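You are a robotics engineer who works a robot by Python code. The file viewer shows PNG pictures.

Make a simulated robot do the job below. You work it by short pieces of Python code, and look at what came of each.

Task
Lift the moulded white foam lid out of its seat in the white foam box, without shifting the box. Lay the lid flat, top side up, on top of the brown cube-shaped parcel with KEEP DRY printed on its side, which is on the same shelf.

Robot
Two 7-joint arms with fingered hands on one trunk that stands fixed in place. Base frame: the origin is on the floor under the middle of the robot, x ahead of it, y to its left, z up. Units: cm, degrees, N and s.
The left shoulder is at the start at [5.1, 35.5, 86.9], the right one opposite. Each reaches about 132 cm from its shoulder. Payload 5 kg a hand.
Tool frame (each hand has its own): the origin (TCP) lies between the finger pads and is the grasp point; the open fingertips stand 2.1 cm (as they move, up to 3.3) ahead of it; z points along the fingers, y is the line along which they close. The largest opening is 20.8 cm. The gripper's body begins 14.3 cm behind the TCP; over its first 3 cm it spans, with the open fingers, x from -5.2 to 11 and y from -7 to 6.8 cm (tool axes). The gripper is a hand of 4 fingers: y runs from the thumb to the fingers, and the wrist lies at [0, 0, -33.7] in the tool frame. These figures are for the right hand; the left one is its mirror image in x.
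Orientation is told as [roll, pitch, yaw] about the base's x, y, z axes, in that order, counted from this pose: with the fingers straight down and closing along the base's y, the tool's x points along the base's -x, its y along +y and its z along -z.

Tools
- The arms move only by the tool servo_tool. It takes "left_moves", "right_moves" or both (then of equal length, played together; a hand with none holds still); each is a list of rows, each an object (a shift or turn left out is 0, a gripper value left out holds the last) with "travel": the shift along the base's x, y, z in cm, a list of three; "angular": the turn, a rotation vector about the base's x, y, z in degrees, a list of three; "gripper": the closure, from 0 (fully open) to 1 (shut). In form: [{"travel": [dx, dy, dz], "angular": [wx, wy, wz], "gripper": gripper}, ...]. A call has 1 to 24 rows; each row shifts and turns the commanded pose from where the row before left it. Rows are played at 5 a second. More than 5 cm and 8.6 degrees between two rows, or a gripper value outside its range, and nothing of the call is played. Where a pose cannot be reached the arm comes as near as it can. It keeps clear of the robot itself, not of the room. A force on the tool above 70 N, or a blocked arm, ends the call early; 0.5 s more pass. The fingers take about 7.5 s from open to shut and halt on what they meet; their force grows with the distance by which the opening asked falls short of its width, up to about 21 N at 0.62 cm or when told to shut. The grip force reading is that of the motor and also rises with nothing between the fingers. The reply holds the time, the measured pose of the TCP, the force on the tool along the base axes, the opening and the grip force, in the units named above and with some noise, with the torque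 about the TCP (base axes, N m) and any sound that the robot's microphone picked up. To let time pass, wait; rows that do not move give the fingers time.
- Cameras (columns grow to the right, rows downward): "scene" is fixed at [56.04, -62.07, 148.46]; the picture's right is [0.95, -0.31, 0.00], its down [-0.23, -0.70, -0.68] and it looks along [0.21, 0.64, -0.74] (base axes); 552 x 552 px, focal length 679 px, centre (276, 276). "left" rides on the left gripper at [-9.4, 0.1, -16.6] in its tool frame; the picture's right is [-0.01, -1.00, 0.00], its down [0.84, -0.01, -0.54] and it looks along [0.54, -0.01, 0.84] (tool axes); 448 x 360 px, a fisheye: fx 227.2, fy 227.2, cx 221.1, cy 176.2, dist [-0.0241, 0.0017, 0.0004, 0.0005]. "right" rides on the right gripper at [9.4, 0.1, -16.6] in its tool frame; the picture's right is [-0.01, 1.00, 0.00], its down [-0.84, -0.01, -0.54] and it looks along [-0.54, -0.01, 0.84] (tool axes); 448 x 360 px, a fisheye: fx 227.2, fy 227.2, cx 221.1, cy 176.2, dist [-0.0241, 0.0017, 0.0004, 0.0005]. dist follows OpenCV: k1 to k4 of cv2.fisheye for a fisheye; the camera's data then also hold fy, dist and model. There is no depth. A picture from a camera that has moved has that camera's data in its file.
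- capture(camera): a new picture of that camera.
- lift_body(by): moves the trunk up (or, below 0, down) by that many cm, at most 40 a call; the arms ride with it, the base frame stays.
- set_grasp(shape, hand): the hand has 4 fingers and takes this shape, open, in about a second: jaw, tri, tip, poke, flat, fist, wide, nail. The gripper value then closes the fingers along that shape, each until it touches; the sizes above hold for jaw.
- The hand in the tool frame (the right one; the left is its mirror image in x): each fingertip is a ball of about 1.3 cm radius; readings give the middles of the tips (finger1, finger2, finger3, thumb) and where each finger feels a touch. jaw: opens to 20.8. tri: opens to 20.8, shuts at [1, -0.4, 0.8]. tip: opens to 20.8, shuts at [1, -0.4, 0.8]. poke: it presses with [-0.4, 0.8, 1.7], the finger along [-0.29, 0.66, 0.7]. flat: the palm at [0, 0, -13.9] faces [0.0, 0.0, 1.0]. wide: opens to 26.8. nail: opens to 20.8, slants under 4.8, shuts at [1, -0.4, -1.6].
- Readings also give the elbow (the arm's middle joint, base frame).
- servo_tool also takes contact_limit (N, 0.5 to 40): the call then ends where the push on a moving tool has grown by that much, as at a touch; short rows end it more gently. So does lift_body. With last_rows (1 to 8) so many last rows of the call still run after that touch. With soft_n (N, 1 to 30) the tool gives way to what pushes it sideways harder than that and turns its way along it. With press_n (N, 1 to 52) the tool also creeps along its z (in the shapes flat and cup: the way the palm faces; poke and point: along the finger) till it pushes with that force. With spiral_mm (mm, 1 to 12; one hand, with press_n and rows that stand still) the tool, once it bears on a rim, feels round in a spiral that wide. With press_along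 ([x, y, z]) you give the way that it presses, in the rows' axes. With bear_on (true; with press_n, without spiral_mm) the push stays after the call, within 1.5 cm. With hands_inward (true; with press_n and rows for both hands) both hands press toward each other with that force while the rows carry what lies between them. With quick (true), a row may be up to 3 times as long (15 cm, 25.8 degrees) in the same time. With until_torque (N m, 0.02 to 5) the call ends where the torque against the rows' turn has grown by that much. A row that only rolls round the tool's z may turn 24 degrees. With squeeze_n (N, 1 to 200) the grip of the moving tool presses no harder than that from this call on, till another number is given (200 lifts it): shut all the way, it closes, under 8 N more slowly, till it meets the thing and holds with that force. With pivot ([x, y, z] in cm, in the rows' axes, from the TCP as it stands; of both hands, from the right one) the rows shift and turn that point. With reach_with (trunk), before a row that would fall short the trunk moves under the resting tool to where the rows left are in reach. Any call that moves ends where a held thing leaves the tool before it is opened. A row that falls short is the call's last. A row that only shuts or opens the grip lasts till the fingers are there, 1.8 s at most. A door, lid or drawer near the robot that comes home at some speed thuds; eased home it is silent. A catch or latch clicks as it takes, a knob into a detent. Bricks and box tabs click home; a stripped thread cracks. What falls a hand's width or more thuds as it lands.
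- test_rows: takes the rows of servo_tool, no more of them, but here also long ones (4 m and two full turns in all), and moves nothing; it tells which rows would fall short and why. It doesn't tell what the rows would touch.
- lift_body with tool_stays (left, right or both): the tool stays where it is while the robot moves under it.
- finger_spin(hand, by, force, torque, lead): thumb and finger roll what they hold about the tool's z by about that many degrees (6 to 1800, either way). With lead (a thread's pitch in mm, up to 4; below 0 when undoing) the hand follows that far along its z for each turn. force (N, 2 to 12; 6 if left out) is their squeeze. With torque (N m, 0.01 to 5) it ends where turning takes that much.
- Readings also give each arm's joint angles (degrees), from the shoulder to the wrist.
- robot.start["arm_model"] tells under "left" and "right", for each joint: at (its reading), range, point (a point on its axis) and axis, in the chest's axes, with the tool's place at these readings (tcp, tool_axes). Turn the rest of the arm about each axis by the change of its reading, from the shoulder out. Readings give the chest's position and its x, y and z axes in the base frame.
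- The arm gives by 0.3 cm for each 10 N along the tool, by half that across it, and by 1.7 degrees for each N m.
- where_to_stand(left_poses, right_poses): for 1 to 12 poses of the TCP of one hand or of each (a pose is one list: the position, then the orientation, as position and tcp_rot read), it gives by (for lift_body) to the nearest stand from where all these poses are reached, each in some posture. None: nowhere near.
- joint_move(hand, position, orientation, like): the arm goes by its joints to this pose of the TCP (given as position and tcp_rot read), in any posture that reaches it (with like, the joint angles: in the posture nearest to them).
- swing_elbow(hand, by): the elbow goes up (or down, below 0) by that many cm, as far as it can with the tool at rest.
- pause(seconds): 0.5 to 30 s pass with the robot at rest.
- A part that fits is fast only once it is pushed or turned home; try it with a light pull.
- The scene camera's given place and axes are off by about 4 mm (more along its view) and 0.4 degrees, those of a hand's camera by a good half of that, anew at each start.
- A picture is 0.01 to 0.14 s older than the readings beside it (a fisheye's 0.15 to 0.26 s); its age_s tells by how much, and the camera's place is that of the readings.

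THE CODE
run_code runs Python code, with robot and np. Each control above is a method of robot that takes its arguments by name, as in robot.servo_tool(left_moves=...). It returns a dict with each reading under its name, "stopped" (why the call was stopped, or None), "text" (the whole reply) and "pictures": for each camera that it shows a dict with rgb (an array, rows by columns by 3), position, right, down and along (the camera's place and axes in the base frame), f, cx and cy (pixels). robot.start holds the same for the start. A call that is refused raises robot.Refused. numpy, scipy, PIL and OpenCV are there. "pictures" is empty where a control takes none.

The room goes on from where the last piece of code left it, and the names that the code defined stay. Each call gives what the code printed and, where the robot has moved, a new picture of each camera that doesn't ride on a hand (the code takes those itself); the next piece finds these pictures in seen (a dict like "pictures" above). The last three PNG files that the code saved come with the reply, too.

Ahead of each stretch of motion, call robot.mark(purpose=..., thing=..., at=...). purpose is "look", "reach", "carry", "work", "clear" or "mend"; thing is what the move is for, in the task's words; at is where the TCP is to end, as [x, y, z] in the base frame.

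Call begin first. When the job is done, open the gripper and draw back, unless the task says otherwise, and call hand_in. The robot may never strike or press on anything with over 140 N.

Request:
begin()

```text
The code runs in /workdir/runs/start0.
time_s: 0.0
left_position: [52.67, 22.14, 97.96]
left_tcp_rot: [-0.2, 0.1, -4.8]
left_ft_force: [0.0, -0.4, -0.5]
left_wrist_torque: [0.0, 0.02, -0.04]
left_grip_width: 20.81
left_finger_force: 0.0
left_shape: jaw
left_fingertips: [[-2.88, 11.67, 0.76], [2.94, 11.75, 0.79], [2.99, -11.63, 0.7], [-2.87, -11.74, 0.84]]
left_joint angles: [127.3, 35.9, -73.1, 103.3, -54.8, 115.2, -15.6]
left_elbow: [42.14, 62.48, 109.81]
right_position: [48.58, -29.99, 96.83]
right_tcp_rot: [0.0, 0.0, -5.0]
right_ft_force: [0.3, 0.3, 0.4]
right_wrist_torque: [0.01, 0.0, 0.0]
right_grip_width: 20.8
right_finger_force: 0.0
right_shape: jaw
right_fingertips: [[2.95, 11.62, 0.86], [-2.89, 11.64, 0.88], [-2.86, -11.63, 0.93], [2.92, -11.68, 0.81]]
right_joint angles: [130.0, 46.0, -74.8, 110.7, 128.7, -115.2, -8.2]
right_elbow: [36.2, -69.51, 108.47]
trunk travel left (down, up): [-24.9, 37.2]
chest position: [3.09, -0.1, 87.07]
chest axes: [[0.9925, 0.0, -0.1221], [0.0, 1.0, 0.0], [0.1221, 0.0, 0.9925]]
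at 0 s; pictures: scene
```

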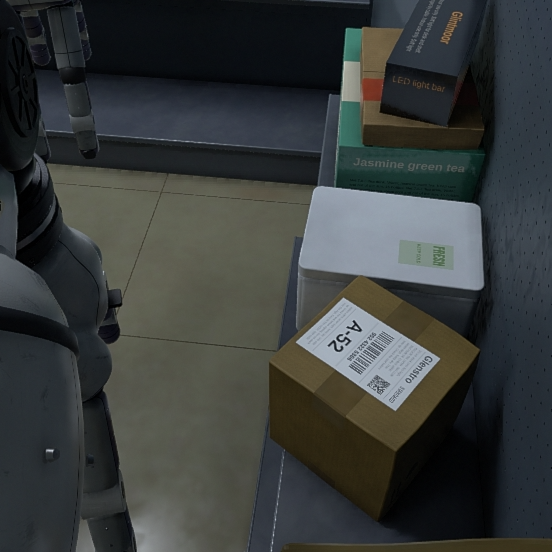

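```python
from PIL import Image
import cv2, json
print({k:v for k,v in robot.start.items() if k not in('pictures','text')})
def save(p,name,s=2):
    im=Image.fromarray(p['rgb']); im=im.resize((im.width*s,im.height*s),Image.LANCZOS); im.save(name)
P={}
for c in ['scene','left','right']:
    r=robot.capture(c)
    p=r['pictures'][c]; P[c]=p
    print(c,{k:v for k,v in p.items() if k!='rgb'})
    save(p,c+'0.png')
```

```text
{'stopped': None, 'time_s': 0.0, 'left_position': [52.67, 22.14, 97.96], 'left_tcp_rot': [-0.2, 0.1, -4.8], 'left_ft_force': [0.0, -0.4, -0.5], 'left_wrist_torque': [0.0, 0.02, -0.04], 'left_grip_width': 20.81, 'left_finger_force': 0.0, 'left_shape': 'jaw', 'left_fingertips': [[-2.88, 11.67, 0.76], [2.94, 11.75, 0.79], [2.99, -11.63, 0.7], [-2.87, -11.74, 0.84]], 'left_joint angles': [127.3, 35.9, -73.1, 103.3, -54.8, 115.2, -15.6], 'left_elbow': [42.14, 62.48, 109.81], 'right_position': [48.58, -29.99, 96.83], 'right_tcp_rot': [0.0, 0.0, -5.0], 'right_ft_force': [0.3, 0.3, 0.4], 'right_wrist_torque': [0.01, 0.0, 0.0], 'right_grip_width': 20.8, 'right_finger_force': 0.0, 'right_shape': 'jaw', 'right_fingertips': [[2.95, 11.62, 0.86], [-2.89, 11.64, 0.88], [-2.86, -11.63, 0.93], [2.92, -11.68, 0.81]], 'right_joint angles': [130.0, 46.0, -74.8, 110.7, 128.7, -115.2, -8.2], 'right_elbow': [36.2, -69.51, 108.47], 'trunk travel left (down, up)': [-24.9, 37.2], 'chest position': [3.09, -0.1, 87.07], 'chest axes': [[0.9925, 0.0, -0.1221], [0.0, 1.0, 0.0], [0.1221, 0.0, 0.9925]], 'arm_model': {'left': {'at': [127.3, 35.9, -73.08, 103.31, -54.83, 115.16, -15.57], 'range': [[-66.0, 170.0], [-23.0, 147.0], [-147.0, 147.0], [2.0, 144.0], [-164.0, 164.0], [-115.0, 115.0], [-172.0, 172.0]], 'point': [[2.0, 26.86, 0.0], [2.0, 35.53, 0.0], [11.85, 44.5, 7.5], [35.84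, 62.53, 27.14], [40.12, 50.6, 36.07], [43.78, 22.16, 50.25], [44.45, 22.16, 44.79]], 'axis': [[0.0, -1.0, 0.0], [-0.606, 0.0, 0.7955], [-0.6444, -0.5864, -0.4909], [0.7155, -0.2358, -0.6576], [-0.1143, 0.8892, -0.4431], [0.9755, 0.1848, 0.1193], [-0.1215, 0.0008, 0.9926]], 'slides': [False, False, False, False, False, False, False], 'tcp': [47.88, 22.13, 16.78], 'tool_axes': [[-0.9889, 0.0858, -0.1212], [0.0852, 0.9963, 0.0096], [0.1215, -0.0008, -0.9926]]}, 'right': {'at': [130.04, 46.02, -74.85, 110.71, 128.68, -115.16, -8.16], 'range': [[-66.0, 170.0], [-23.0, 147.0], [-147.0, 147.0], [2.0, 144.0], [-164.0, 164.0], [-115.0, 115.0], [-172.0, 172.0]], 'point': [[2.0, -26.86, 0.0], [2.0, -35.53, 0.0], [10.13, -46.53, 6.83], [30.44, -69.71, 25.17], [35.06, -58.07, 34.3], [39.93, -29.87, 48.61], [40.6, -29.87, 43.15]], 'axis': [[0.0, -1.0, 0.0], [0.6433, 0.0, -0.7656], [0.5316, -0.7196, 0.4467], [-0.765, -0.1815, 0.618], [0.1521, 0.8814, 0.4472], [0.9666, -0.227, 0.1186], [0.1218, 0.0002, -0.9926]], 'slides': [False, False, False, False, False, False, False], 'tcp': [44.03, -29.87, 15.14], 'tool_axes': [[-0.9888, 0.0864, -0.1213], [0.0858, 0.9963, 0.0107], [0.1218, 0.0002, -0.9926]]}}}
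Traceback (most recent call last):
  File "code1", line 9, in <module>
    r=robot.capture(c)
TypeError: Robot.__getattr__.<locals>.call() takes 0 positional arguments but 1 was given
at 0 s; pictures: none, as the robot has not moved
```

```python
P={}
for c in ['scene','left','right']:
    r=robot.capture(camera=c)
    p=r['pictures'][c]; P[c]=p
    print(c,{k:v for k,v in p.items() if k!='rgb'})
    save(p,c+'0.png')
```

```text
scene {'position': array([ 56.04, -62.07, 148.46]), 'right': array([ 0.9518, -0.3068,  0.    ]), 'down': array([-0.2257, -0.7002, -0.6773]), 'along': array([ 0.2078,  0.6447, -0.7357]), 'f': 679.1, 'cx': 276.0, 'cy': 276.0, 'age_s': 0.107}
left {'position': array([ 62.09,  21.38, 114.55]), 'right': array([-0.0703, -0.9976,  0.0024]), 'down': array([-0.8398,  0.0605,  0.5395]), 'along': array([-0.5383,  0.0359, -0.842 ]), 'f': 227.2, 'cx': 221.1, 'cy': 176.2, 'fy': 227.2, 'dist': array([-0.0241,  0.0017,  0.0004,  0.0005]), 'model': 'fisheye', 'age_s': 0.176}
right {'position': array([ 39.35, -28.96, 113.48]), 'right': array([ 0.1011,  0.9949, -0.0019]), 'down': array([ 0.8384, -0.0842,  0.5386]), 'along': array([ 0.5356, -0.056 , -0.8426]), 'f': 227.2, 'cx': 221.1, 'cy': 176.2, 'fy': 227.2, 'dist': array([-0.0241,  0.0017,  0.0004,  0.0005]), 'model': 'fisheye', 'age_s': 0.184}
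at 0 s; pictures: scene0.png, left0.png, right0.png
```

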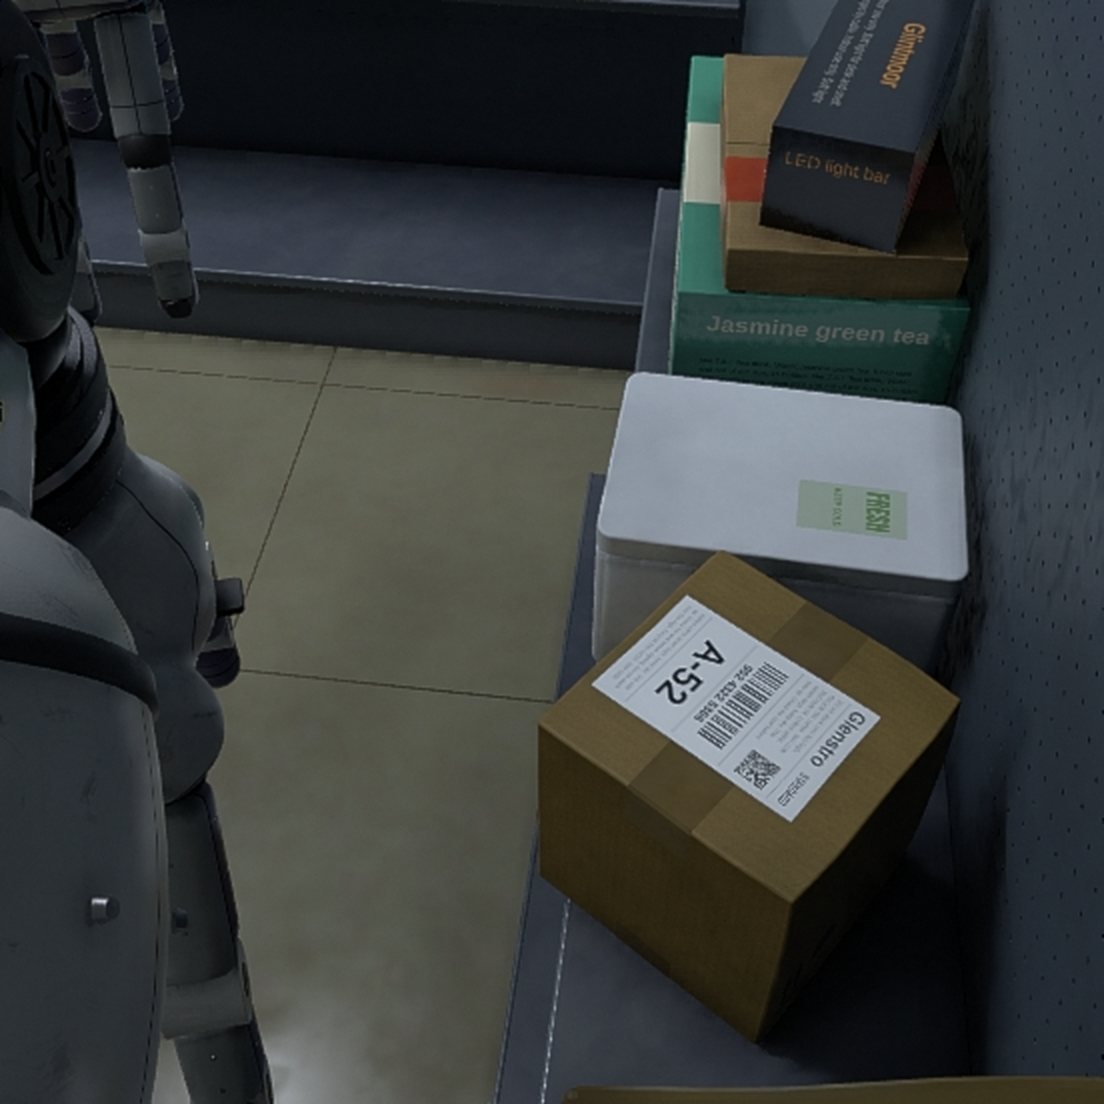

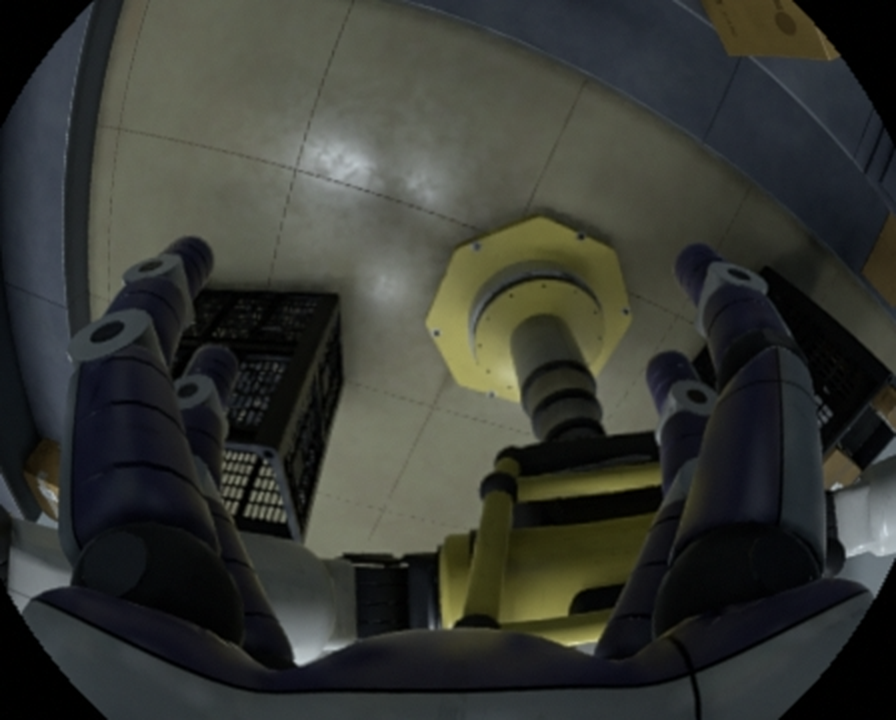

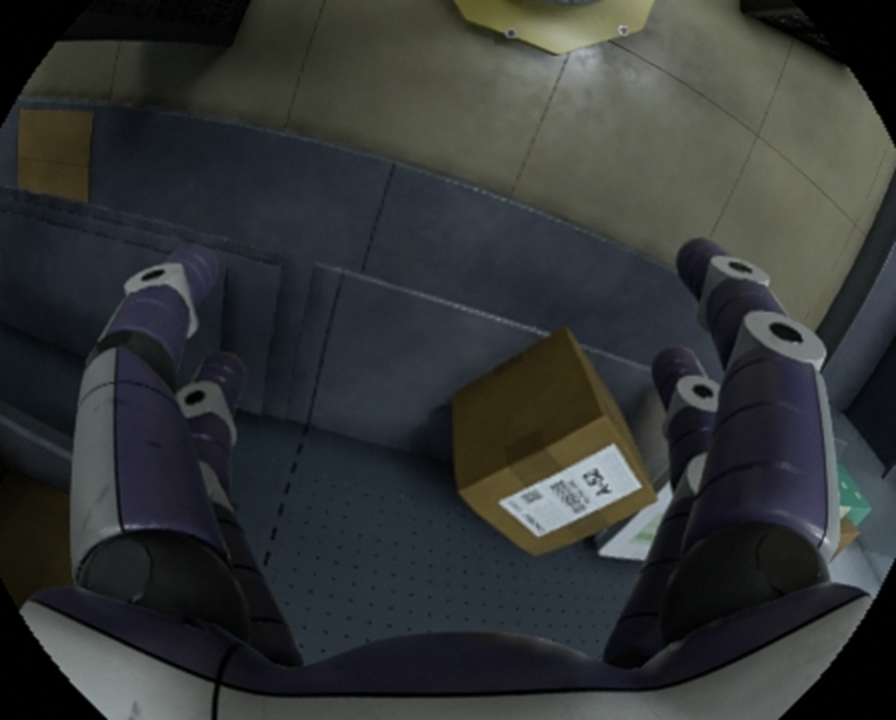

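```python
def ray(p,u,v):
    if p.get('model')=='fisheye':
        K=np.array([[p['f'],0,p['cx']],[0,p['fy'],p['cy']],[0,0,1]])
        x=(u-p['cx'])/p['f']; y=(v-p['cy'])/p['fy']
        td=np.hypot(x,y); t=td; k=p['dist']
        for i in range(20):
            t=td/(1+k[0]*t**2+k[1]*t**4+k[2]*t**6+k[3]*t**8)
        d=np.array([x/td*np.sin(t),y/td*np.sin(t),np.cos(t)])
    else:
        d=np.array([(u-p['cx'])/p['f'],(v-p['cy'])/p['f'],1])
    w=d[0]*np.array(p['right'])+d[1]*np.array(p['down'])+d[2]*np.array(p['along'])
    return np.array(p['position'],float),w/np.linalg.norm(w)
def proj(p,X):
    d=np.array(X,float)-p['position']
    c=np.array([d@p['right'],d@p['down'],d@p['along']])
    if p.get('model')=='fisheye':
        r=np.hypot(c[0],c[1]); t=np.arctan2(r,c[2]); k=p['dist']
        td=t*(1+k[0]*t**2+k[1]*t**4+k[2]*t**6+k[3]*t**8)
        return np.array([p['cx']+p['f']*td*c[0]/r,p['cy']+p['fy']*td*c[1]/r])
    return np.array([p['cx']+p['f']*c[0]/c[2],p['cy']+p['f']*c[1]/c[2]])
def tri(*obs):
    A=np.zeros((3,3));b=np.zeros(3);R=[]
    for p,u,v in obs:
        o,d=ray(p,u,v);M=np.eye(3)-np.outer(d,d);A+=M;b+=M@o;R.append((o,M))
    X=np.linalg.solve(A,b)
    return X.round(2),[round(float(np.linalg.norm(M@(X-o))),2) for o,M in R]
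def onz(p,u,v,z):
    o,d=ray(p,u,v);return (o+d*(z-o[2])/d[2]).round(2)
def crop(p,box,s,name,gamma=0.7,grid=None):
    a=(255*(p['rgb']/255.)**gamma).astype(np.uint8)
    im=Image.fromarray(a).crop(box); im=im.resize((im.width*s,im.height*s),Image.BICUBIC)
    im.save(name)
crop(P['scene'],(260,165,510,345),5,'a.png')
crop(P['scene'],(250,260,510,540),4,'b.png',0.5)
crop(P['right'],(200,140,448,310),5,'c.png',0.6)
```

```text
at 0 s; pictures: a.png, b.png, c.png
```

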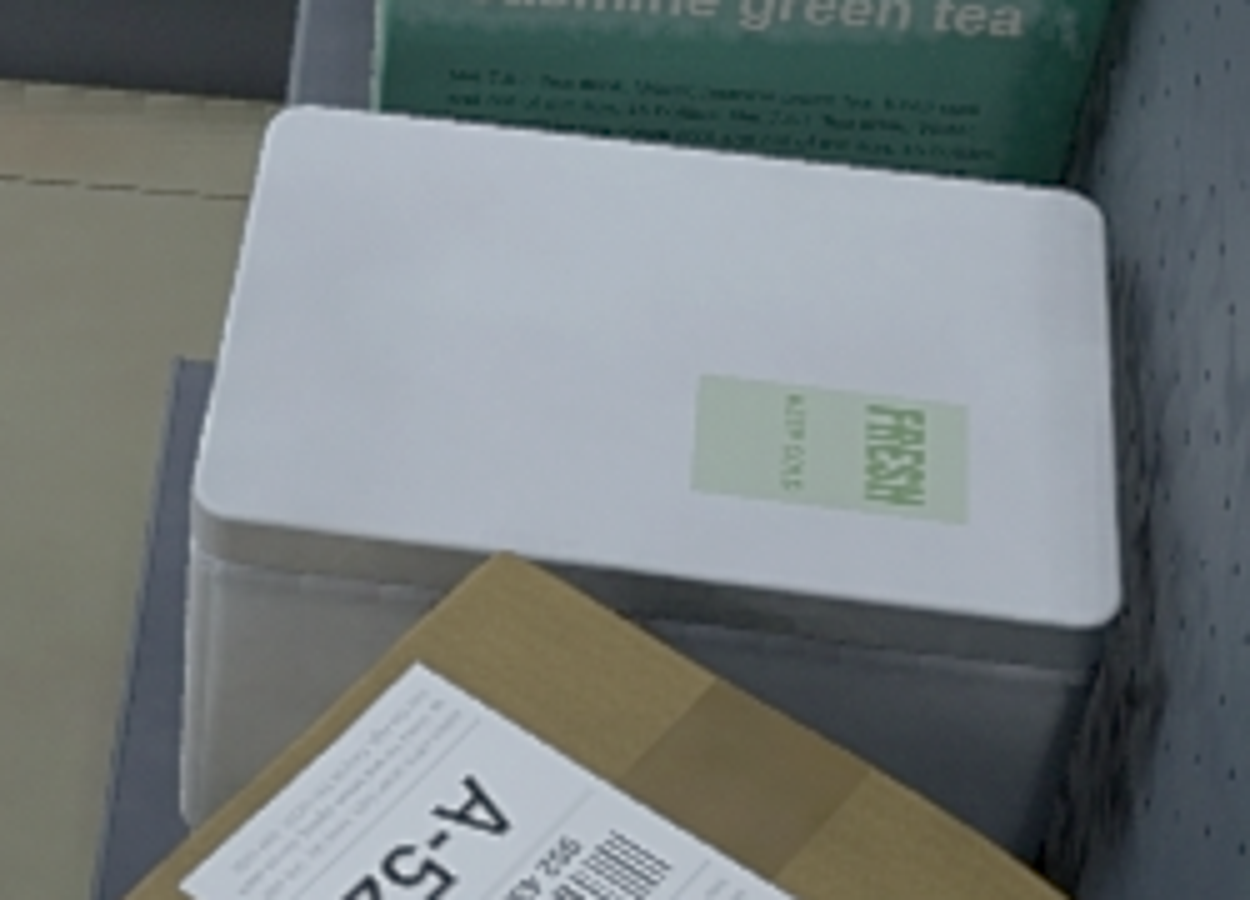

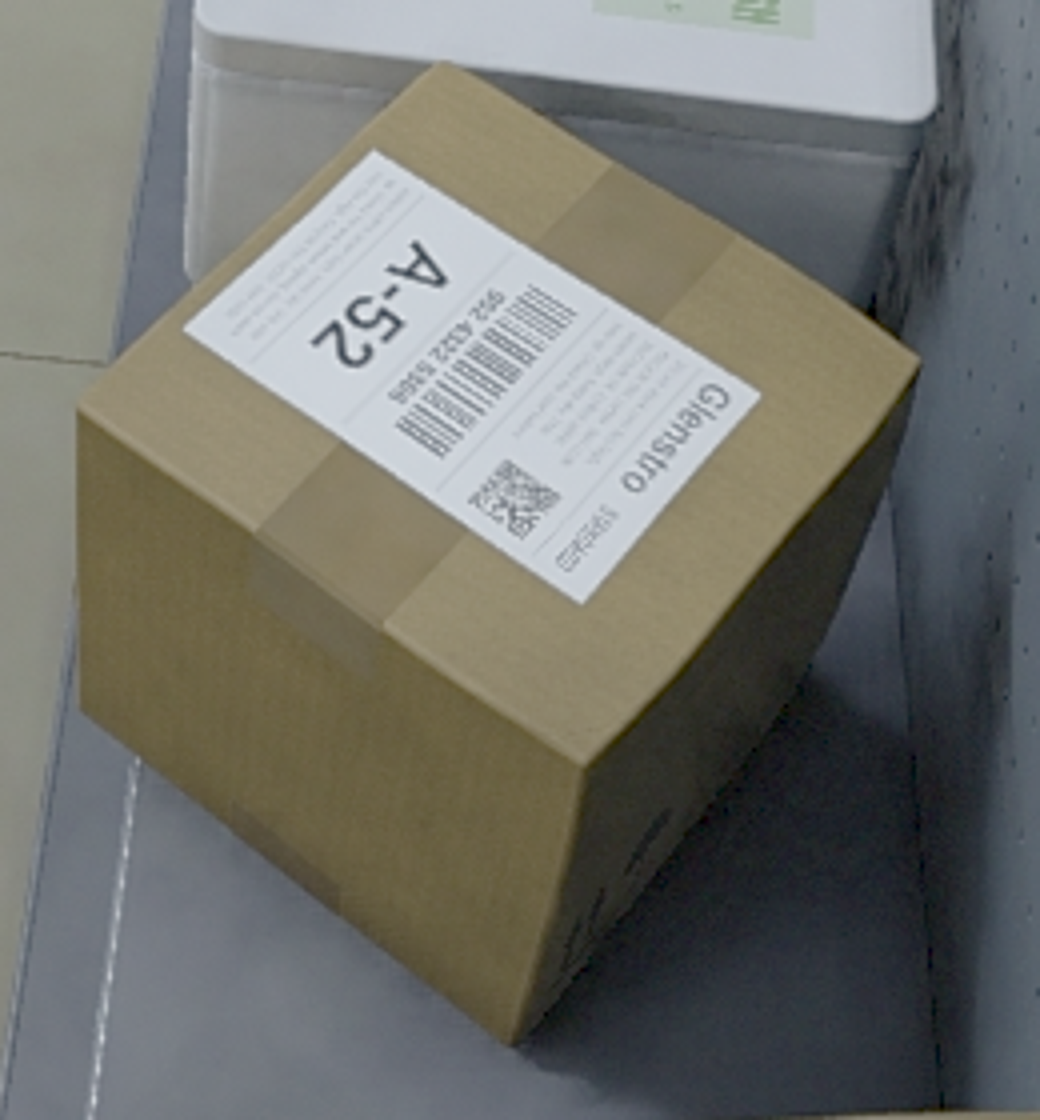

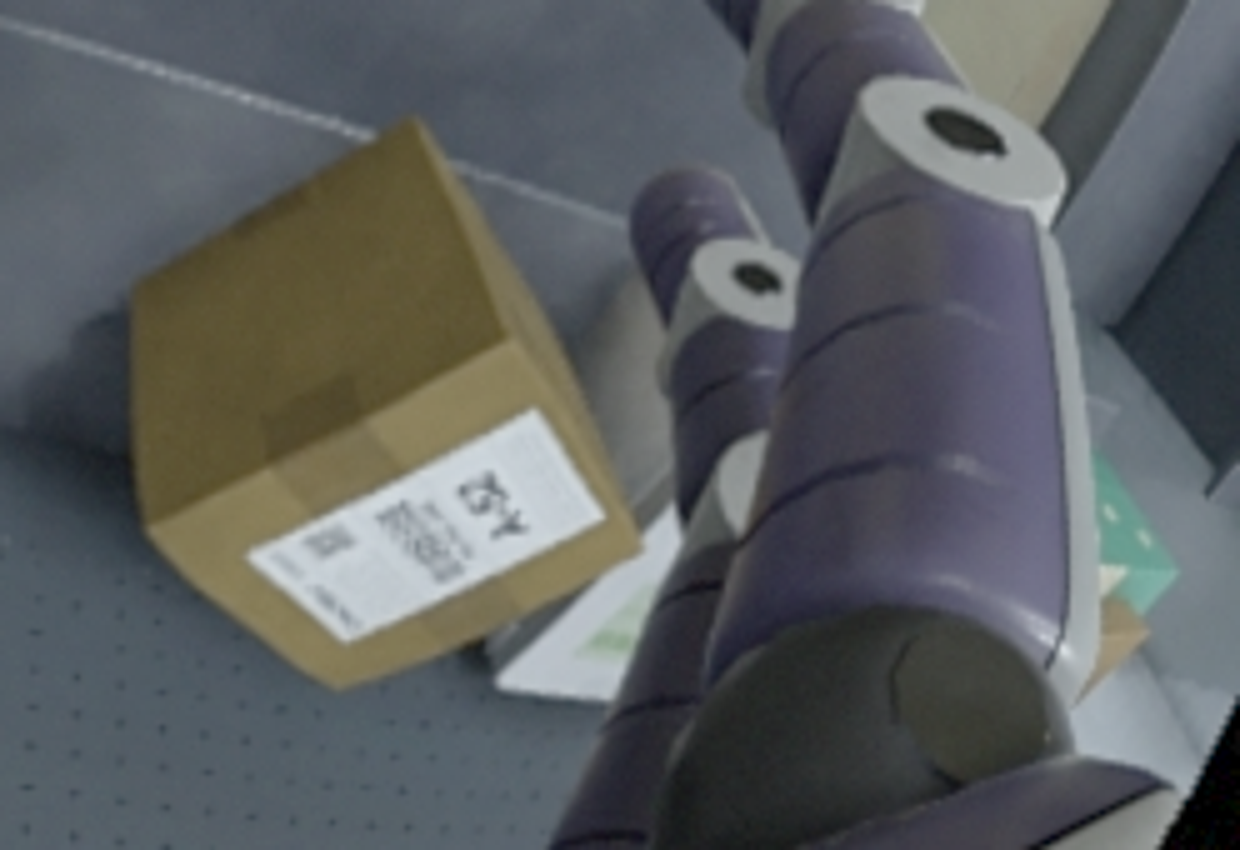

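```python
S=P['scene'];R0=P['right']
b=lambda X,Y:(S,250+X/4,260+Y/4)
a=lambda X,Y:(S,260+X/5,165+Y/5)
c=lambda X,Y:(R0,200+X/5,140+Y/5)
pairs={'top near-left':(b(78,405),c(512,338)),'top far':(b(443,60),c(645,548)),'top right':(b(921,360),c(337,690)),'top near':(b(585,768),c(147,530)),
'bot left':(b(80,710),c(415,117)),'bot near':(b(513,1046),c(132,285)),
'lab1':(b(183,329),c(535,407)),'lab2':(b(374,150),c(606,517)),'lab3':(b(762,396),c(346,642)),'lab4':(b(582,605),c(247,555)),
'lid corner':(a(1122,632),c(490,688)),'lidlabel':(a(968,525),c(575,658))}
for k,v in pairs.items(): print(k,tri(*v))
for z in [70,72,74,76,78,80]:
    C=[onz(*a(*q),z) for q in [(190,512),(272,100),(1103,190),(1122,632)]]
    print(z,C,[round(np.linalg.norm(C[i]-C[(i+1)%4]),1) for i in range(4)])
```

```text
top near-left (array([ 70.29, -15.22,  79.59]), [0.1, 0.1])
top far (array([86.69, -5.16, 79.52]), [0.07, 0.07])
top right (array([ 95.86, -21.68,  79.79]), [0.0, 0.0])
top near (array([ 80.03, -31.21,  79.64]), [0.03, 0.03])
bot left (array([ 70.2 , -15.31,  61.19]), [0.04, 0.04])
bot near (array([ 79.88, -31.52,  61.37]), [0.14, 0.14])
lab1 (array([ 74.24, -13.69,  79.91]), [0.11, 0.11])
lab2 (array([82.74, -8.55, 79.97]), [0.03, 0.03])
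lab3 (array([ 90.37, -21.55,  80.09]), [0.02, 0.02])
lab4 (array([ 81.97, -26.66,  80.08]), [0.04, 0.04])
lid corner (array([103.33, -10.92,  76.74]), [0.08, 0.08])
lidlabel (array([101.31,  -5.6 ,  76.64]), [0.24, 0.24])
70 [array([82.1 ,  7.38, 70.  ]), array([91.55, 25.66, 70.  ]), array([117.45,  12.2 ,  70.  ]), array([107.73,  -6.22,  70.  ])] [np.float64(20.6), np.float64(29.2), np.float64(20.8), np.float64(29.0)]
72 [array([81.43,  5.61, 72.  ]), array([90.64, 23.43, 72.  ]), array([115.88,  10.31,  72.  ]), array([106.41,  -7.64,  72.  ])] [np.float64(20.1), np.float64(28.4), np.float64(20.3), np.float64(28.3)]
74 [array([80.77,  3.84, 74.  ]), array([89.74, 21.19, 74.  ]), array([114.32,   8.42,  74.  ]), array([105.09,  -9.06,  74.  ])] [np.float64(19.5), np.float64(27.7), np.float64(19.8), np.float64(27.5)]
76 [array([80.11,  2.07, 76.  ]), array([88.83, 18.96, 76.  ]), array([112.75,   6.53,  76.  ]), array([103.77, -10.49,  76.  ])] [np.float64(19.0), np.float64(27.0), np.float64(19.2), np.float64(26.8)]
78 [array([79.44,  0.3 , 78.  ]), array([87.93, 16.72, 78.  ]), array([111.19,   4.63,  78.  ]), array([102.46, -11.91,  78.  ])] [np.float64(18.5), np.float64(26.2), np.float64(18.7), np.float64(26.1)]
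80 [array([78.78, -1.47, 80.  ]), array([87.02, 14.48, 80.  ]), array([109.62,   2.74,  80.  ]), array([101.14, -13.33,  80.  ])] [np.float64(18.0), np.float64(25.5), np.float64(18.2), np.float64(25.3)]
at 0 s; pictures: none, as the robot has not moved
```

```python
from scipy.spatial.transform import Rotation as Rot
R00=np.diag([-1,1,-1.])
def Rtool(rpy): return Rot.from_euler('xyz',rpy,degrees=True).as_matrix()@R00
def onplane(p,u,v,X0,n):
    o,d=ray(p,u,v);return o+d*((np.array(X0)-o)@n)/(d@n)
zl=76.7
C=np.array([onz(*a(*q),zl) for q in [(190,512),(272,100),(1103,190),(1122,632)]])
Lc=C.mean(0); e=(C[2]+C[3]-C[0]-C[1]);e/=np.linalg.norm(e); n=np.array([-e[1],e[0],0])
print(C,Lc,np.degrees(np.arctan2(e[1],e[0])))
L=lambda X:np.array([(X-Lc)@e,(X-Lc)@n,X[2]]).round(2)
print('corners',[L(x) for x in C])
print('parcel',[L(tri(*pairs[k])[0]) for k in ['top near-left','top far','top right','top near']])
for q in [(300,528),(300,575),(400,592),(700,627),(1050,668)]: print('seam',L(onplane(*a(*q),C[0],n)))
print('shelf edge',[L(onz(S,u,v,61.2)) for u,v in [(284,451),(271,550),(330,95),(319,183),(472,385),(485,535),(295,237),(248,550)]])
# green box
print('green',tri((S,345,28.5),c(1180,572)),tri((S,362,27.5),c(1150,630)))
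# finger joints
Rr=Rtool(robot.start['right_tcp_rot']);T=np.array(robot.start['right_position'])
for (u,v,x) in [(786,333,4.3),(739,266,4.2),(700,262,2.9),(152,274,4.2),(702,391,-1.6),(676,372,-2.9)]:
    X=onplane(R0,u/2,v/2,T+Rr[:,0]*x,Rr[:,0]);print((Rr.T@(X-T)).round(2))
g=list(Lc+1.0*e)[:2]+[76.5]
for h in ['right','left']:
    print(h,robot.where_to_stand(**{h+'_poses':[g+[0,0,-27.7],g[:2]+[87,0,0,-27.7],[84,-18.7,82,0,0,-27.7],[84,-18.7,92,0,0,-27.7]]})['text'])
crop(S,(300,0,520,220),5,'a.png',0.6)
crop(S,(0,0,160,360),3,'b.png',0.5)
```

```text
[[ 79.87   1.45  76.7 ]
 [ 88.51  18.17  76.7 ]
 [112.2    5.86  76.7 ]
 [103.31 -10.98  76.7 ]] [95.9725  3.625  76.7   ] -27.69637540404067
corners [array([-13.25,  -9.41,  76.7 ]), array([-13.37,   9.41,  76.7 ]), array([13.33,  9.52, 76.7 ]), array([13.28, -9.52, 76.7 ])]
parcel [array([-13.98, -28.62,  79.59]), array([ -4.14, -12.09,  79.52]), array([ 11.66, -22.46,  79.79]), array([  2.07, -38.25,  79.64])]
seam [-10.02  -9.41  76.61]
seam [-9.92 -9.41 74.6 ]
seam [-6.96 -9.41 74.42]
seam [ 1.77 -9.41 74.56]
seam [11.71 -9.41 74.71]
shelf edge [array([-11.69, -30.46,  61.2 ]), array([-11.07, -44.41,  61.2 ]), array([-15.95,  60.67,  61.2 ]), array([-14.39,  28.8 ,  61.2 ]), array([ 14.7 , -14.69,  61.2 ]), array([ 15.85, -37.8 ,  61.2 ]), array([-16.76,  12.67,  61.2 ]), array([-13.96, -44.91,  61.2 ])]
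green (array([109.25,  57.6 ,  81.24]), [0.12, 0.12]) (array([109.34,  49.91,  85.21]), [0.12, 0.12])
[ 4.3   9.64 -8.04]
[ 4.2  11.39 -2.83]
[ 2.9  11.9   0.79]
[  4.2  -10.82  -2.98]
[-1.6  11.32 -2.95]
[-2.9  11.86  0.34]
right by: None
left by: None
at 0 s; pictures: scene, a.png, b.png
```

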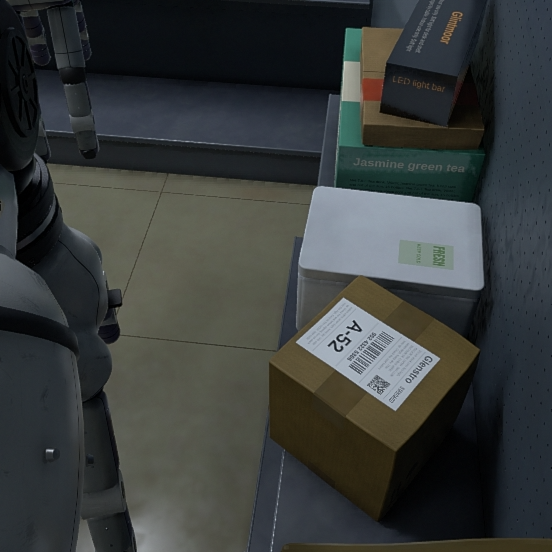

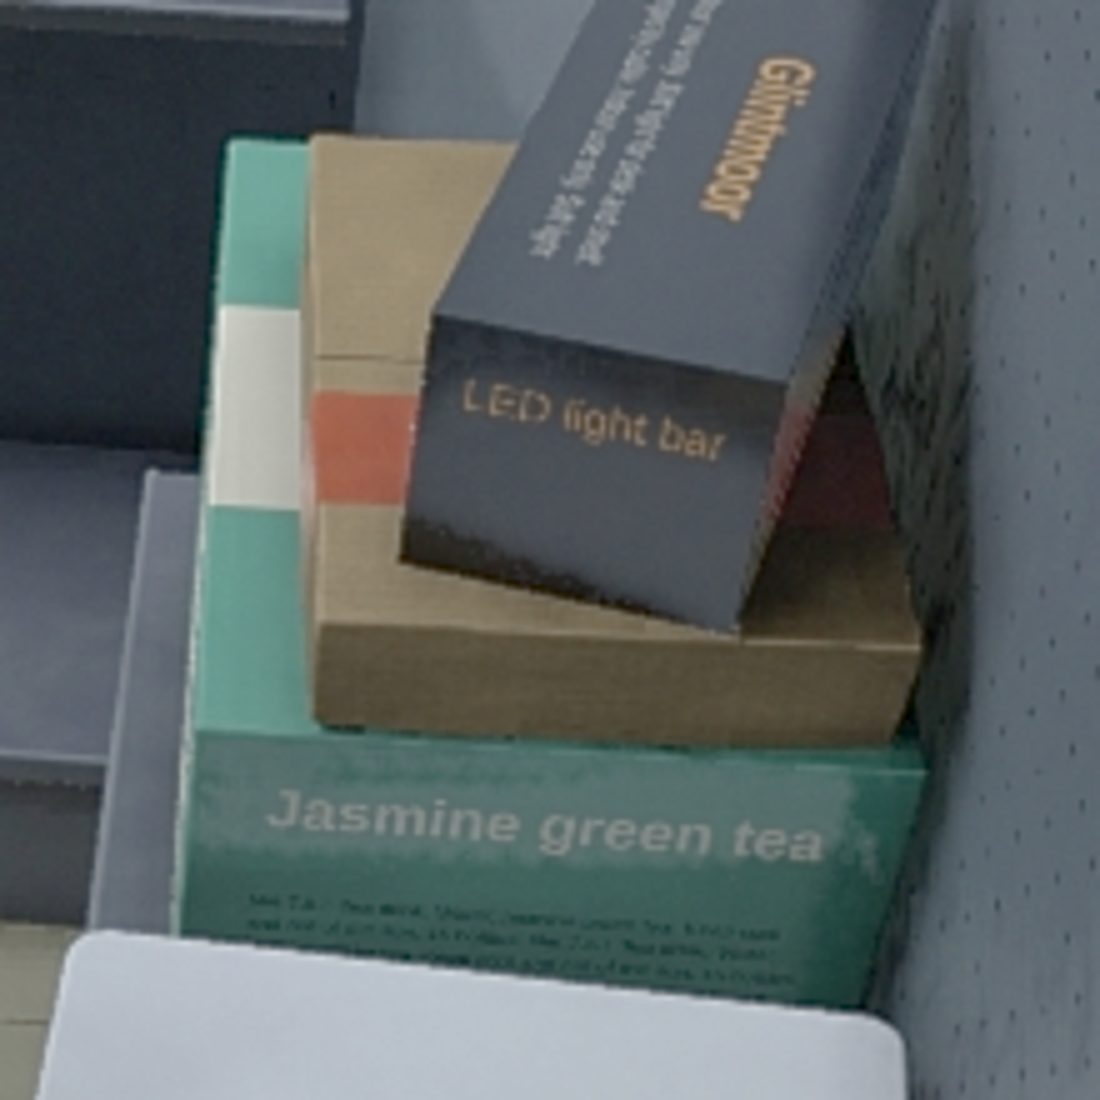

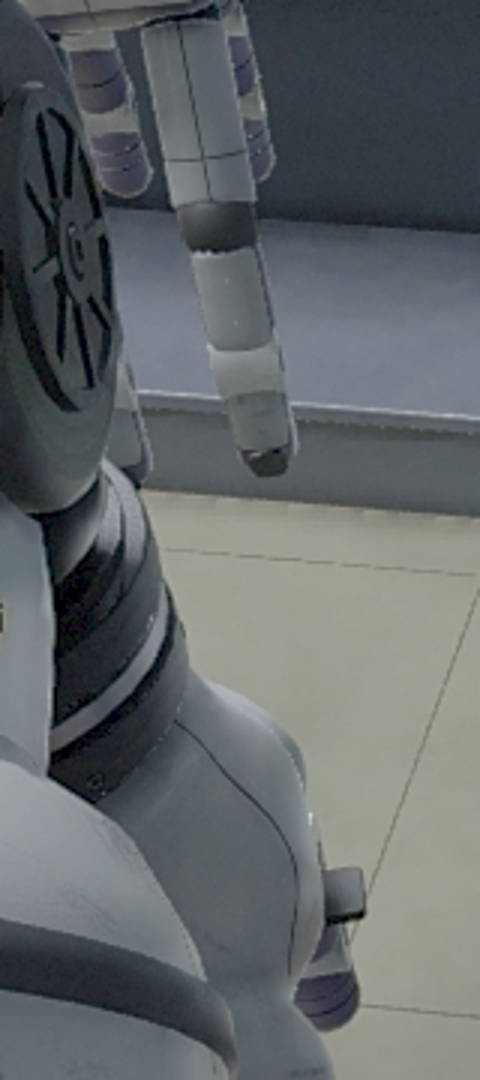

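```python
yaw=-27.7
def rpy_of(M): return Rot.from_matrix(M@R00.T).as_euler('xyz',degrees=True)
def Rg(tilt,yw=yaw): # fingers lean toward +e by tilt
    return Rot.from_euler('z',yw,degrees=True).as_matrix()@Rot.from_euler('y',-tilt,degrees=True).as_matrix()@R00
print(Rg(20)[:,2],rpy_of(Rg(20)))
for h in ['right','left']:
  for tilt in [0,5,10,20,35]:
    row=[]
    for de in [1,-2,-5,-8]:
        g=Lc+de*e
        r=robot.where_to_stand(**{h+'_poses':[[g[0],g[1],76.5]+list(rpy_of(Rg(tilt)))]})
        row.append(r['text'])
    print(h,tilt,row)
print('green',[L(onz(S,300+X/5,Y/5,81.2)) for X,Y in [(193,730),(925,770),(228,140),(318,725),(890,745)]])
print('brown',[L(onz(S,300+X/5,Y/5,86)) for X,Y in [(318,622),(922,645),(402,560),(738,630)]])
```

```text
[ 0.30282245 -0.15898534 -0.93969262] [  0.  -20.  -27.7]
right 0 ['by: None', 'by: None', 'by: None', 'by: None']
right 5 ['by: None', 'by: None', 'by: None', 'by: None']
right 10 ['by: None', 'by: None', 'by: None', 'by: 10.0']
right 20 ['by: None', 'by: 10.0', 'by: 0.0', 'by: 0.0']
right 35 ['by: 0.0', 'by: 0.0', 'by: 0.0', 'by: 0.0']
left 0 ['by: None', 'by: None', 'by: None', 'by: 0.0']
left 5 ['by: None', 'by: None', 'by: 0.0', 'by: 0.0']
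left 10 ['by: None', 'by: 0.0', 'by: 0.0', 'by: 0.0']
left 20 ['by: 0.0', 'by: 0.0', 'by: 0.0', 'by: 0.0']
left 35 ['by: 0.0', 'by: 0.0', 'by: 0.0', 'by: 0.0']
green [array([-10.25,  14.49,  81.2 ]), array([13.25, 16.4 , 81.2 ]), array([-13.16,  54.06,  81.2 ]), array([-6.24, 15.46, 81.2 ]), array([12.18, 17.56, 81.2 ])]
brown [array([-6.6 , 14.24, 86.  ]), array([12.09, 16.22, 86.  ]), array([-4.22, 18.11, 86.  ]), array([ 6.43, 16.06, 86.  ])]
at 0 s; pictures: scene
```

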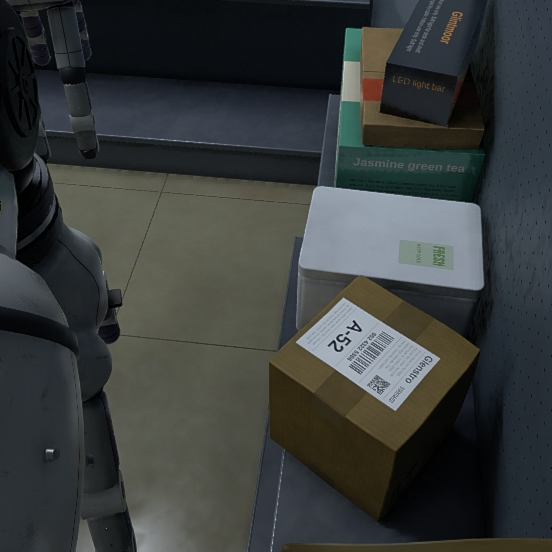

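```python
def rowto(p0,M0,p1,M1,g=None):
    r={'travel':[float(x) for x in np.array(p1)-np.array(p0)],'angular':[float(x) for x in Rot.from_matrix(M1@M0.T).as_rotvec(degrees=True)]}
    if g is not None:r['gripper']=g
    return r
W=lambda de,dn,z:np.array([*(Lc+de*e+dn*n)[:2],z])
p0=np.array(robot.start['left_position']);M0=Rtool(robot.start['left_tcp_rot'])
for tilt in [0,3,5,7,9]:
    M=Rg(tilt)
    pts=[W(-3.7,0,86),W(-3.7,0,82),W(-3.7,0,76.5),W(-3.7,0,81),W(-3.7,0,87),W(-4.8,-25.4,87),W(-4.8,-25.4,82.5),W(-4.8,-25.4,92)]
    rows=[rowto(p0,M0,pts[0],M)]+[rowto(pts[i],M,pts[i+1],M) for i in range(len(pts)-1)]
    r=robot.test_rows(left_moves=rows);print(tilt,r['text'])
```

```text
0 left hand would fall short: row 5, 6, 7, 8 (row 5: the arm would meet the robot's body; short by 1.2 cm and 0.0 degrees; the last pose is in reach with the trunk moved by 25.0 cm; with reach_with the robot looks for a place from which the rows are in reach)
left fingertips at the last pose, as now bent (base frame): [[87.9, -7.6, 91.2], [82.8, -4.9, 91.2], [71.9, -25.6, 91.2], [77.0, -28.3, 91.2]]
3 left hand would fall short: row 6, 8 (row 6: the arm would meet the robot's body; short by 2.1 cm and 0.0 degrees; the last pose is in reach with the trunk moved by 15.0 cm; with reach_with the robot looks for a place from which the rows are in reach)
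left fingertips at the last pose, as now bent (base frame): [[88.0, -7.7, 91.4], [82.8, -5.0, 91.1], [71.9, -25.7, 91.0], [77.1, -28.4, 91.3]]
5 left hand would fall short: row 8 (row 8: the arm would meet the robot's body; short by 4.9 cm and 0.0 degrees; the last pose is in reach with the trunk moved by 10.0 cm; with reach_with the robot looks for a place from which the rows are in reach)
left fingertips at the last pose, as now bent (base frame): [[88.0, -7.7, 91.5], [82.9, -5.0, 91.0], [72.0, -25.7, 90.9], [77.1, -28.4, 91.4]]
7 left hand would fall short: row 8 (row 8: the arm would meet the robot's body; short by 1.2 cm and 0.0 degrees; the last pose is in reach with the trunk moved by 5.0 cm; with reach_with the robot looks for a place from which the rows are in reach)
left fingertips at the last pose, as now bent (base frame): [[88.0, -7.7, 91.6], [82.9, -5.0, 90.9], [72.0, -25.7, 90.8], [77.1, -28.4, 91.5]]
9 every row is in reach
left fingertips at the last pose, as now bent (base frame): [[88.0, -7.7, 91.7], [82.9, -5.0, 90.8], [72.0, -25.7, 90.7], [77.1, -28.4, 91.6]]
at 0 s; pictures: scene
```

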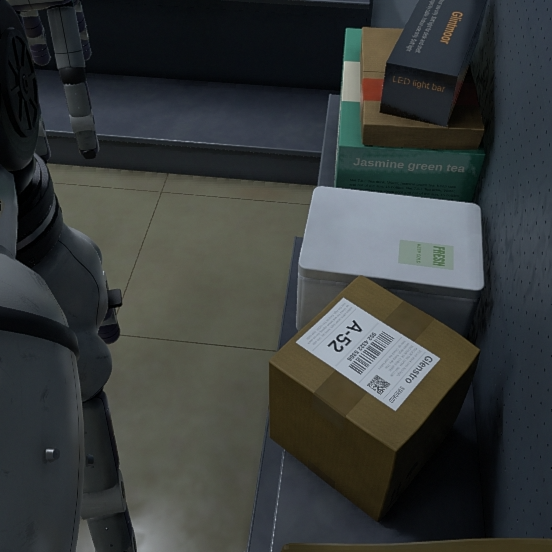

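```python
def smooth_rows(p0,M0,p1,M1,N,g0=None,g1=None):
    s=(1-np.cos(np.pi*np.arange(N+1)/N))/2
    d=np.array(p1)-np.array(p0); w=Rot.from_matrix(M1@M0.T).as_rotvec(degrees=True)
    rows=[]
    for i in range(N):
        k=s[i+1]-s[i]
        r={'travel':[float(x) for x in d*k],'angular':[float(x) for x in w*k]}
        if g1 is not None: r['gripper']=float(g0+(g1-g0)*s[i+1])
        rows.append(r)
    return rows
MG=Rg(5); hov=W(-3.7,0,85)
rows=smooth_rows(p0,M0,hov,MG,16)
t=robot.test_rows(left_moves=rows);print(t['text'])
if 'every row' in t['text']:
    robot.mark(purpose='reach',thing='white foam lid',at=[float(x) for x in W(-3.7,0,76.5)])
    r=robot.servo_tool(left_moves=rows);print(r['text'])
    r1=robot.capture(camera='left');L1=r1['pictures']['left'];crop(L1,(0,0,448,360),3,'a.png',0.8)
    S1=robot.capture(camera='scene')['pictures']['scene'];crop(S1,(260,60,510,345),4,'b.png',0.7)
```

```text
every row is in reach
left fingertips at the last pose, as now bent (base frame): [[100.7, 14.3, 84.5], [95.6, 17.0, 84.0], [84.7, -3.7, 83.9], [89.8, -6.4, 84.4]]
time_s: 3.7
left_position: [92.5, 5.35, 85.11]
left_tcp_rot: [0.2, -5.0, -27.9]
left_ft_force: [0.4, -0.6, -0.1]
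left_wrist_torque: [0.1, -0.06, 0.05]
left_grip_width: 20.81
left_finger_force: 0.1
left_shape: jaw
left_fingertips: [[-2.88, 11.67, 0.76], [2.94, 11.75, 0.79], [2.99, -11.63, 0.7], [-2.87, -11.74, 0.84]]
left_joint angles: [119.0, 0.4, -94.8, 38.0, -73.8, 99.6, -79.2]
left_elbow: [52.32, 32.19, 105.76]
right_position: [48.57, -29.99, 96.84]
right_tcp_rot: [0.0, 0.0, -5.0]
right_ft_force: [-0.2, 0.1, -0.2]
right_wrist_torque: [-0.02, -0.01, 0.02]
right_grip_width: 20.8
right_finger_force: 0.0
right_shape: jaw
right_fingertips: [[2.95, 11.62, 0.86], [-2.89, 11.64, 0.88], [-2.86, -11.63, 0.93], [2.92, -11.68, 0.81]]
right_joint angles: [129.9, 46.0, -74.9, 110.8, 128.6, -115.1, -8.2]
right_elbow: [36.35, -69.77, 108.6]
left joints allow a turn about the tool's z of: [90.0, -250.0]
trunk travel left (down, up): [-24.9, 37.2]
chest position: [3.09, 0.08, 87.16]
chest axes: [[0.9926, 0.0, -0.1211], [0.0, 1.0, 0.0001], [0.1211, -0.0001, 0.9926]]
at 4 s; pictures: scene, a.png, b.png
```

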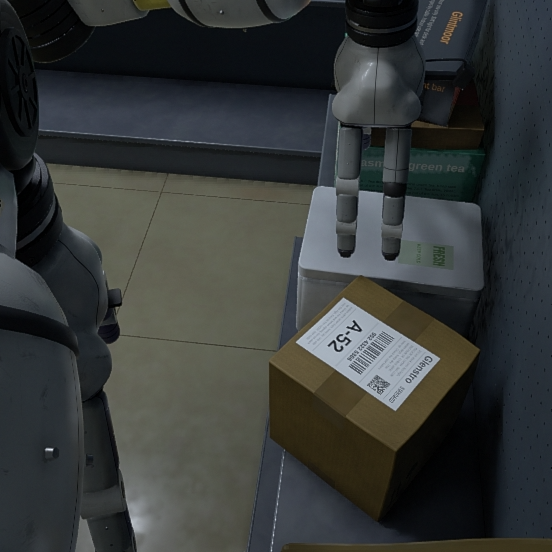

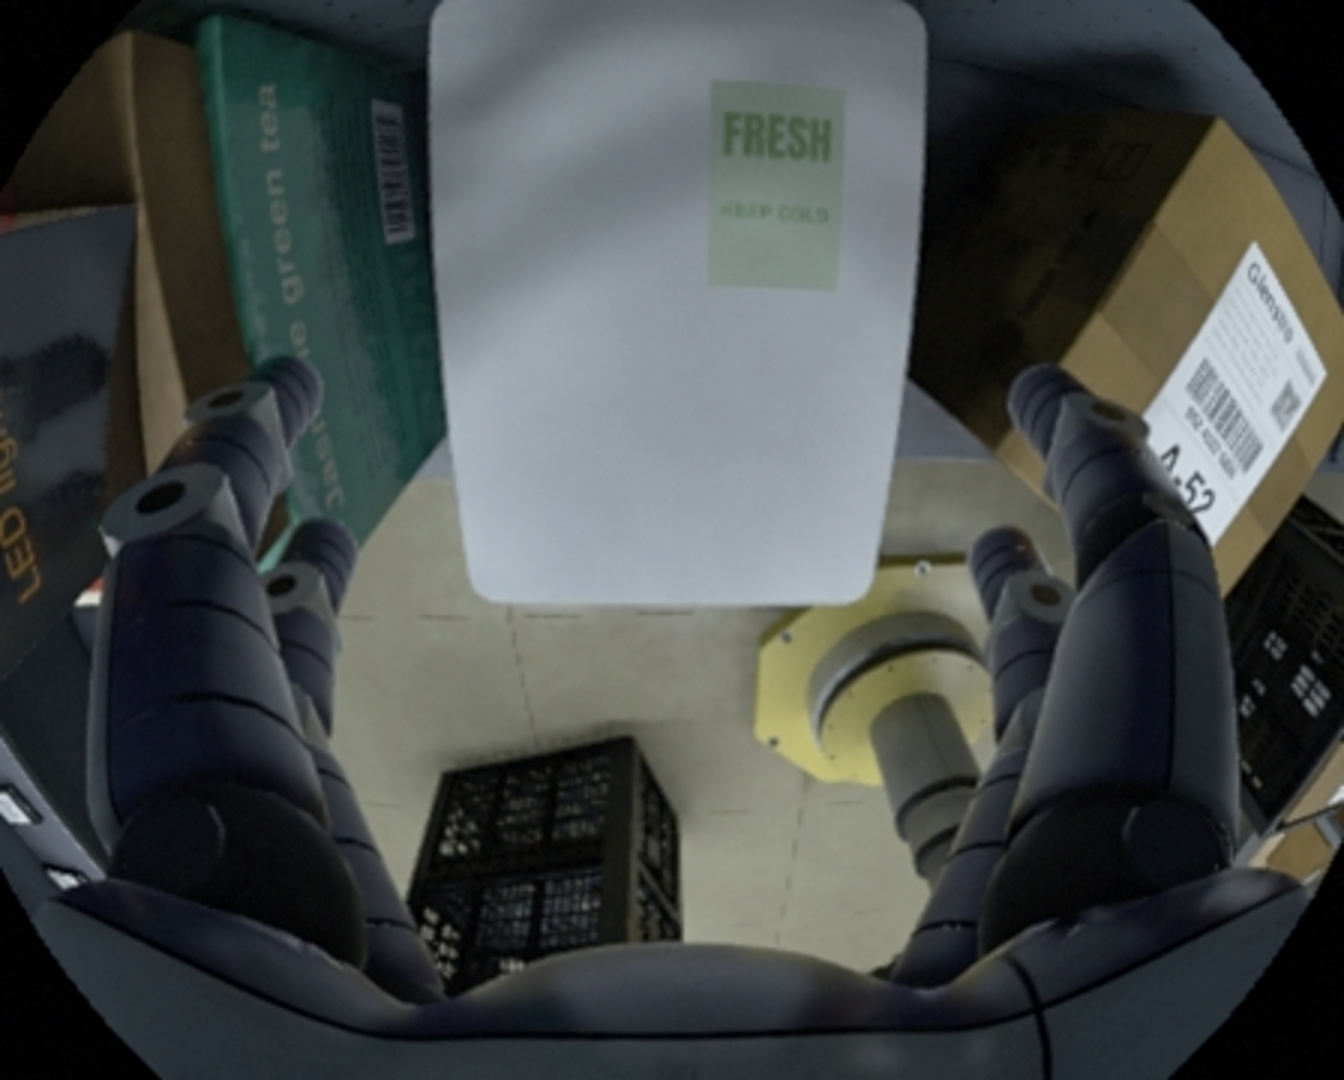

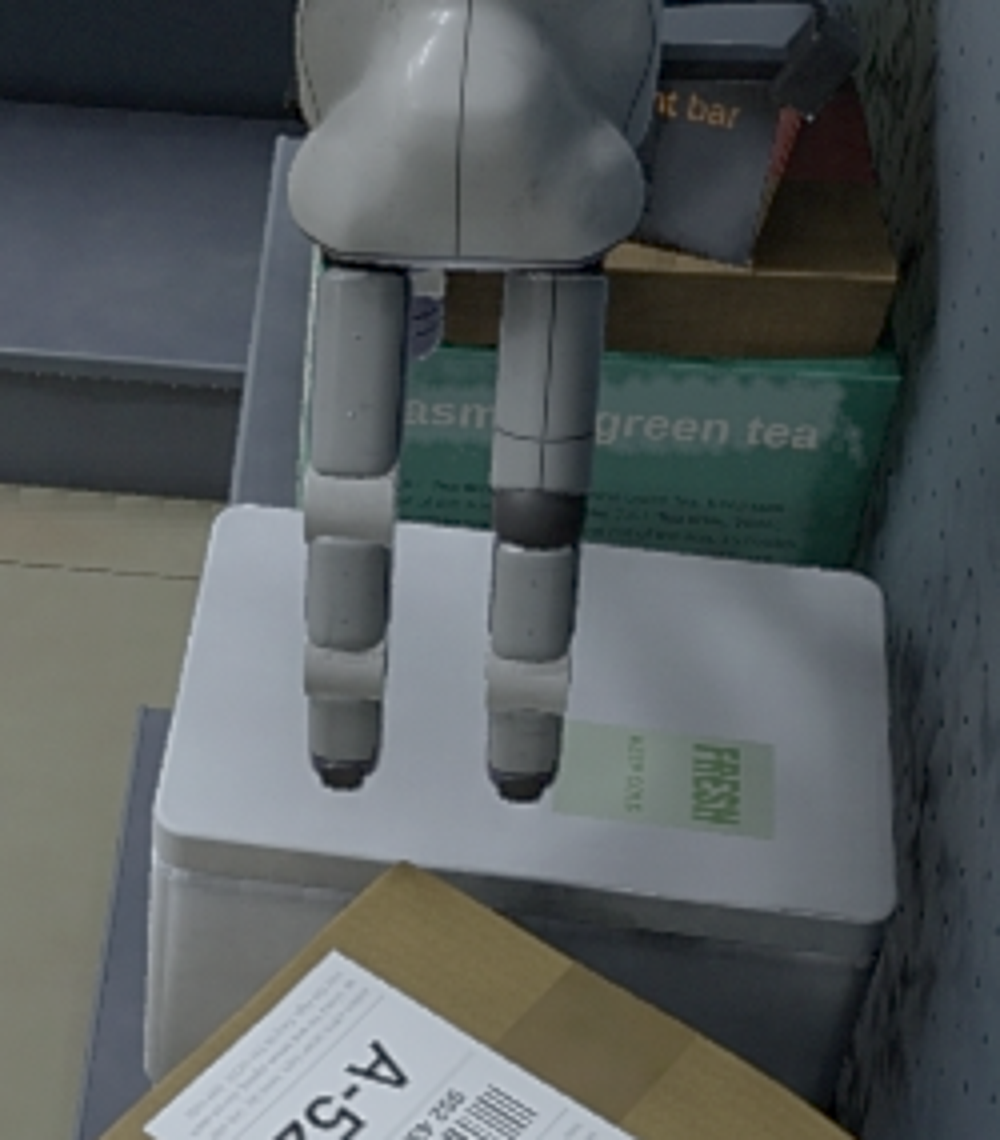

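```python
l=lambda X,Y:(L1,X/3,Y/3)
for k,v in {'lab a':(a(702,374),l(708,285)),'lab b':(a(969,406),l(711,79)),'lab c':(a(968,525),l(846,92)),'lab d':(a(691,491),l(837,291)),
 'p right':(b(921,360),l(1219,116)),'plab3':(b(762,396),l(1255,241)),'plab4':(b(582,605),l(1327,373))}.items():
    X,er=tri(*v);print(k,L(X),er)
for z in [76.4,76.7,77.0]:
    print(z,[L(onz(*l(*q),z))[:2] for q in [(429,100),(435,300),(458,520),(928,100),(916,300),(886,520),(560,604),(760,606)]])
print('cam',L(L1['position']))
T=np.array(r1['left_position']);Ml=Rtool(r1['left_tcp_rot'])
for f in r1['left_fingertips']:
    X=T+Ml@np.array(f);print(L(X),proj(L1,X)*3,(proj(S1,X)-[260,60])*4)
acc=np.mean([robot.capture(camera='left')['pictures']['left']['rgb'].astype(float) for i in range(6)],0)
sub=acc[25:150,300:420];sub=np.clip(sub/45,0,1)**0.8*255
Image.fromarray(sub.astype(np.uint8)).resize((960,1000),Image.BICUBIC).rotate(120,expand=True).save('a.png')
acc=np.mean([robot.capture(camera='scene')['pictures']['scene']['rgb'].astype(float) for i in range(6)],0)
src=np.float32([[396.25,452],[480,350],[447,440],[378.25,521.5]])-0.5
H=cv2.getPerspectiveTransform(src,np.float32([[0,0],[600,0],[600,600],[0,600]]))
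w=cv2.warpPerspective(acc,H,(600,600),flags=cv2.INTER_CUBIC)
Image.fromarray((np.clip(w/40,0,1)*255).astype(np.uint8)).save('b.png')
```

```text
lab a [ 1.02 -1.69 77.29] [0.07, 0.07]
lab b [ 8.89 -1.66 77.2 ] [0.1, 0.1]
lab c [ 8.83 -6.58 77.19] [0.11, 0.11]
lab d [ 0.99 -6.56 77.2 ] [0.03, 0.03]
p right [ 11.55 -22.56  79.89] [0.09, 0.09]
plab3 [  6.61 -25.1   80.31] [0.08, 0.08]
plab4 [  1.63 -33.35  80.18] [0.03, 0.03]
76.4 [array([8.67, 8.91]), array([0.49, 8.96]), array([-9.26,  8.96]), array([  9.05, -10.1 ]), array([  0.78, -10.08]), array([ -9.03, -10.04]), array([-13.59,   4.61]), array([-13.58,  -4.67])]
76.7 [array([8.62, 8.81]), array([0.54, 8.85]), array([-9.11,  8.85]), array([ 9.  , -9.98]), array([ 0.82, -9.96]), array([-8.88, -9.93]), array([-13.38,   4.56]), array([-13.38,  -4.62])]
77.0 [array([8.56, 8.7 ]), array([0.58, 8.75]), array([-8.95,  8.75]), array([ 8.94, -9.86]), array([ 0.85, -9.85]), array([-8.73, -9.82]), array([-13.18,   4.49]), array([-13.18,  -4.57])]
cam [  4.06  -0.13 102.42]
Traceback (most recent call last):
  File "code9", line 9, in <module>
    T=np.array(r1['left_position']);Ml=Rtool(r1['left_tcp_rot'])
               ~~^^^^^^^^^^^^^^^^^
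KeyError: 'left_position'
at 4 s; pictures: none, as the robot has not moved
```

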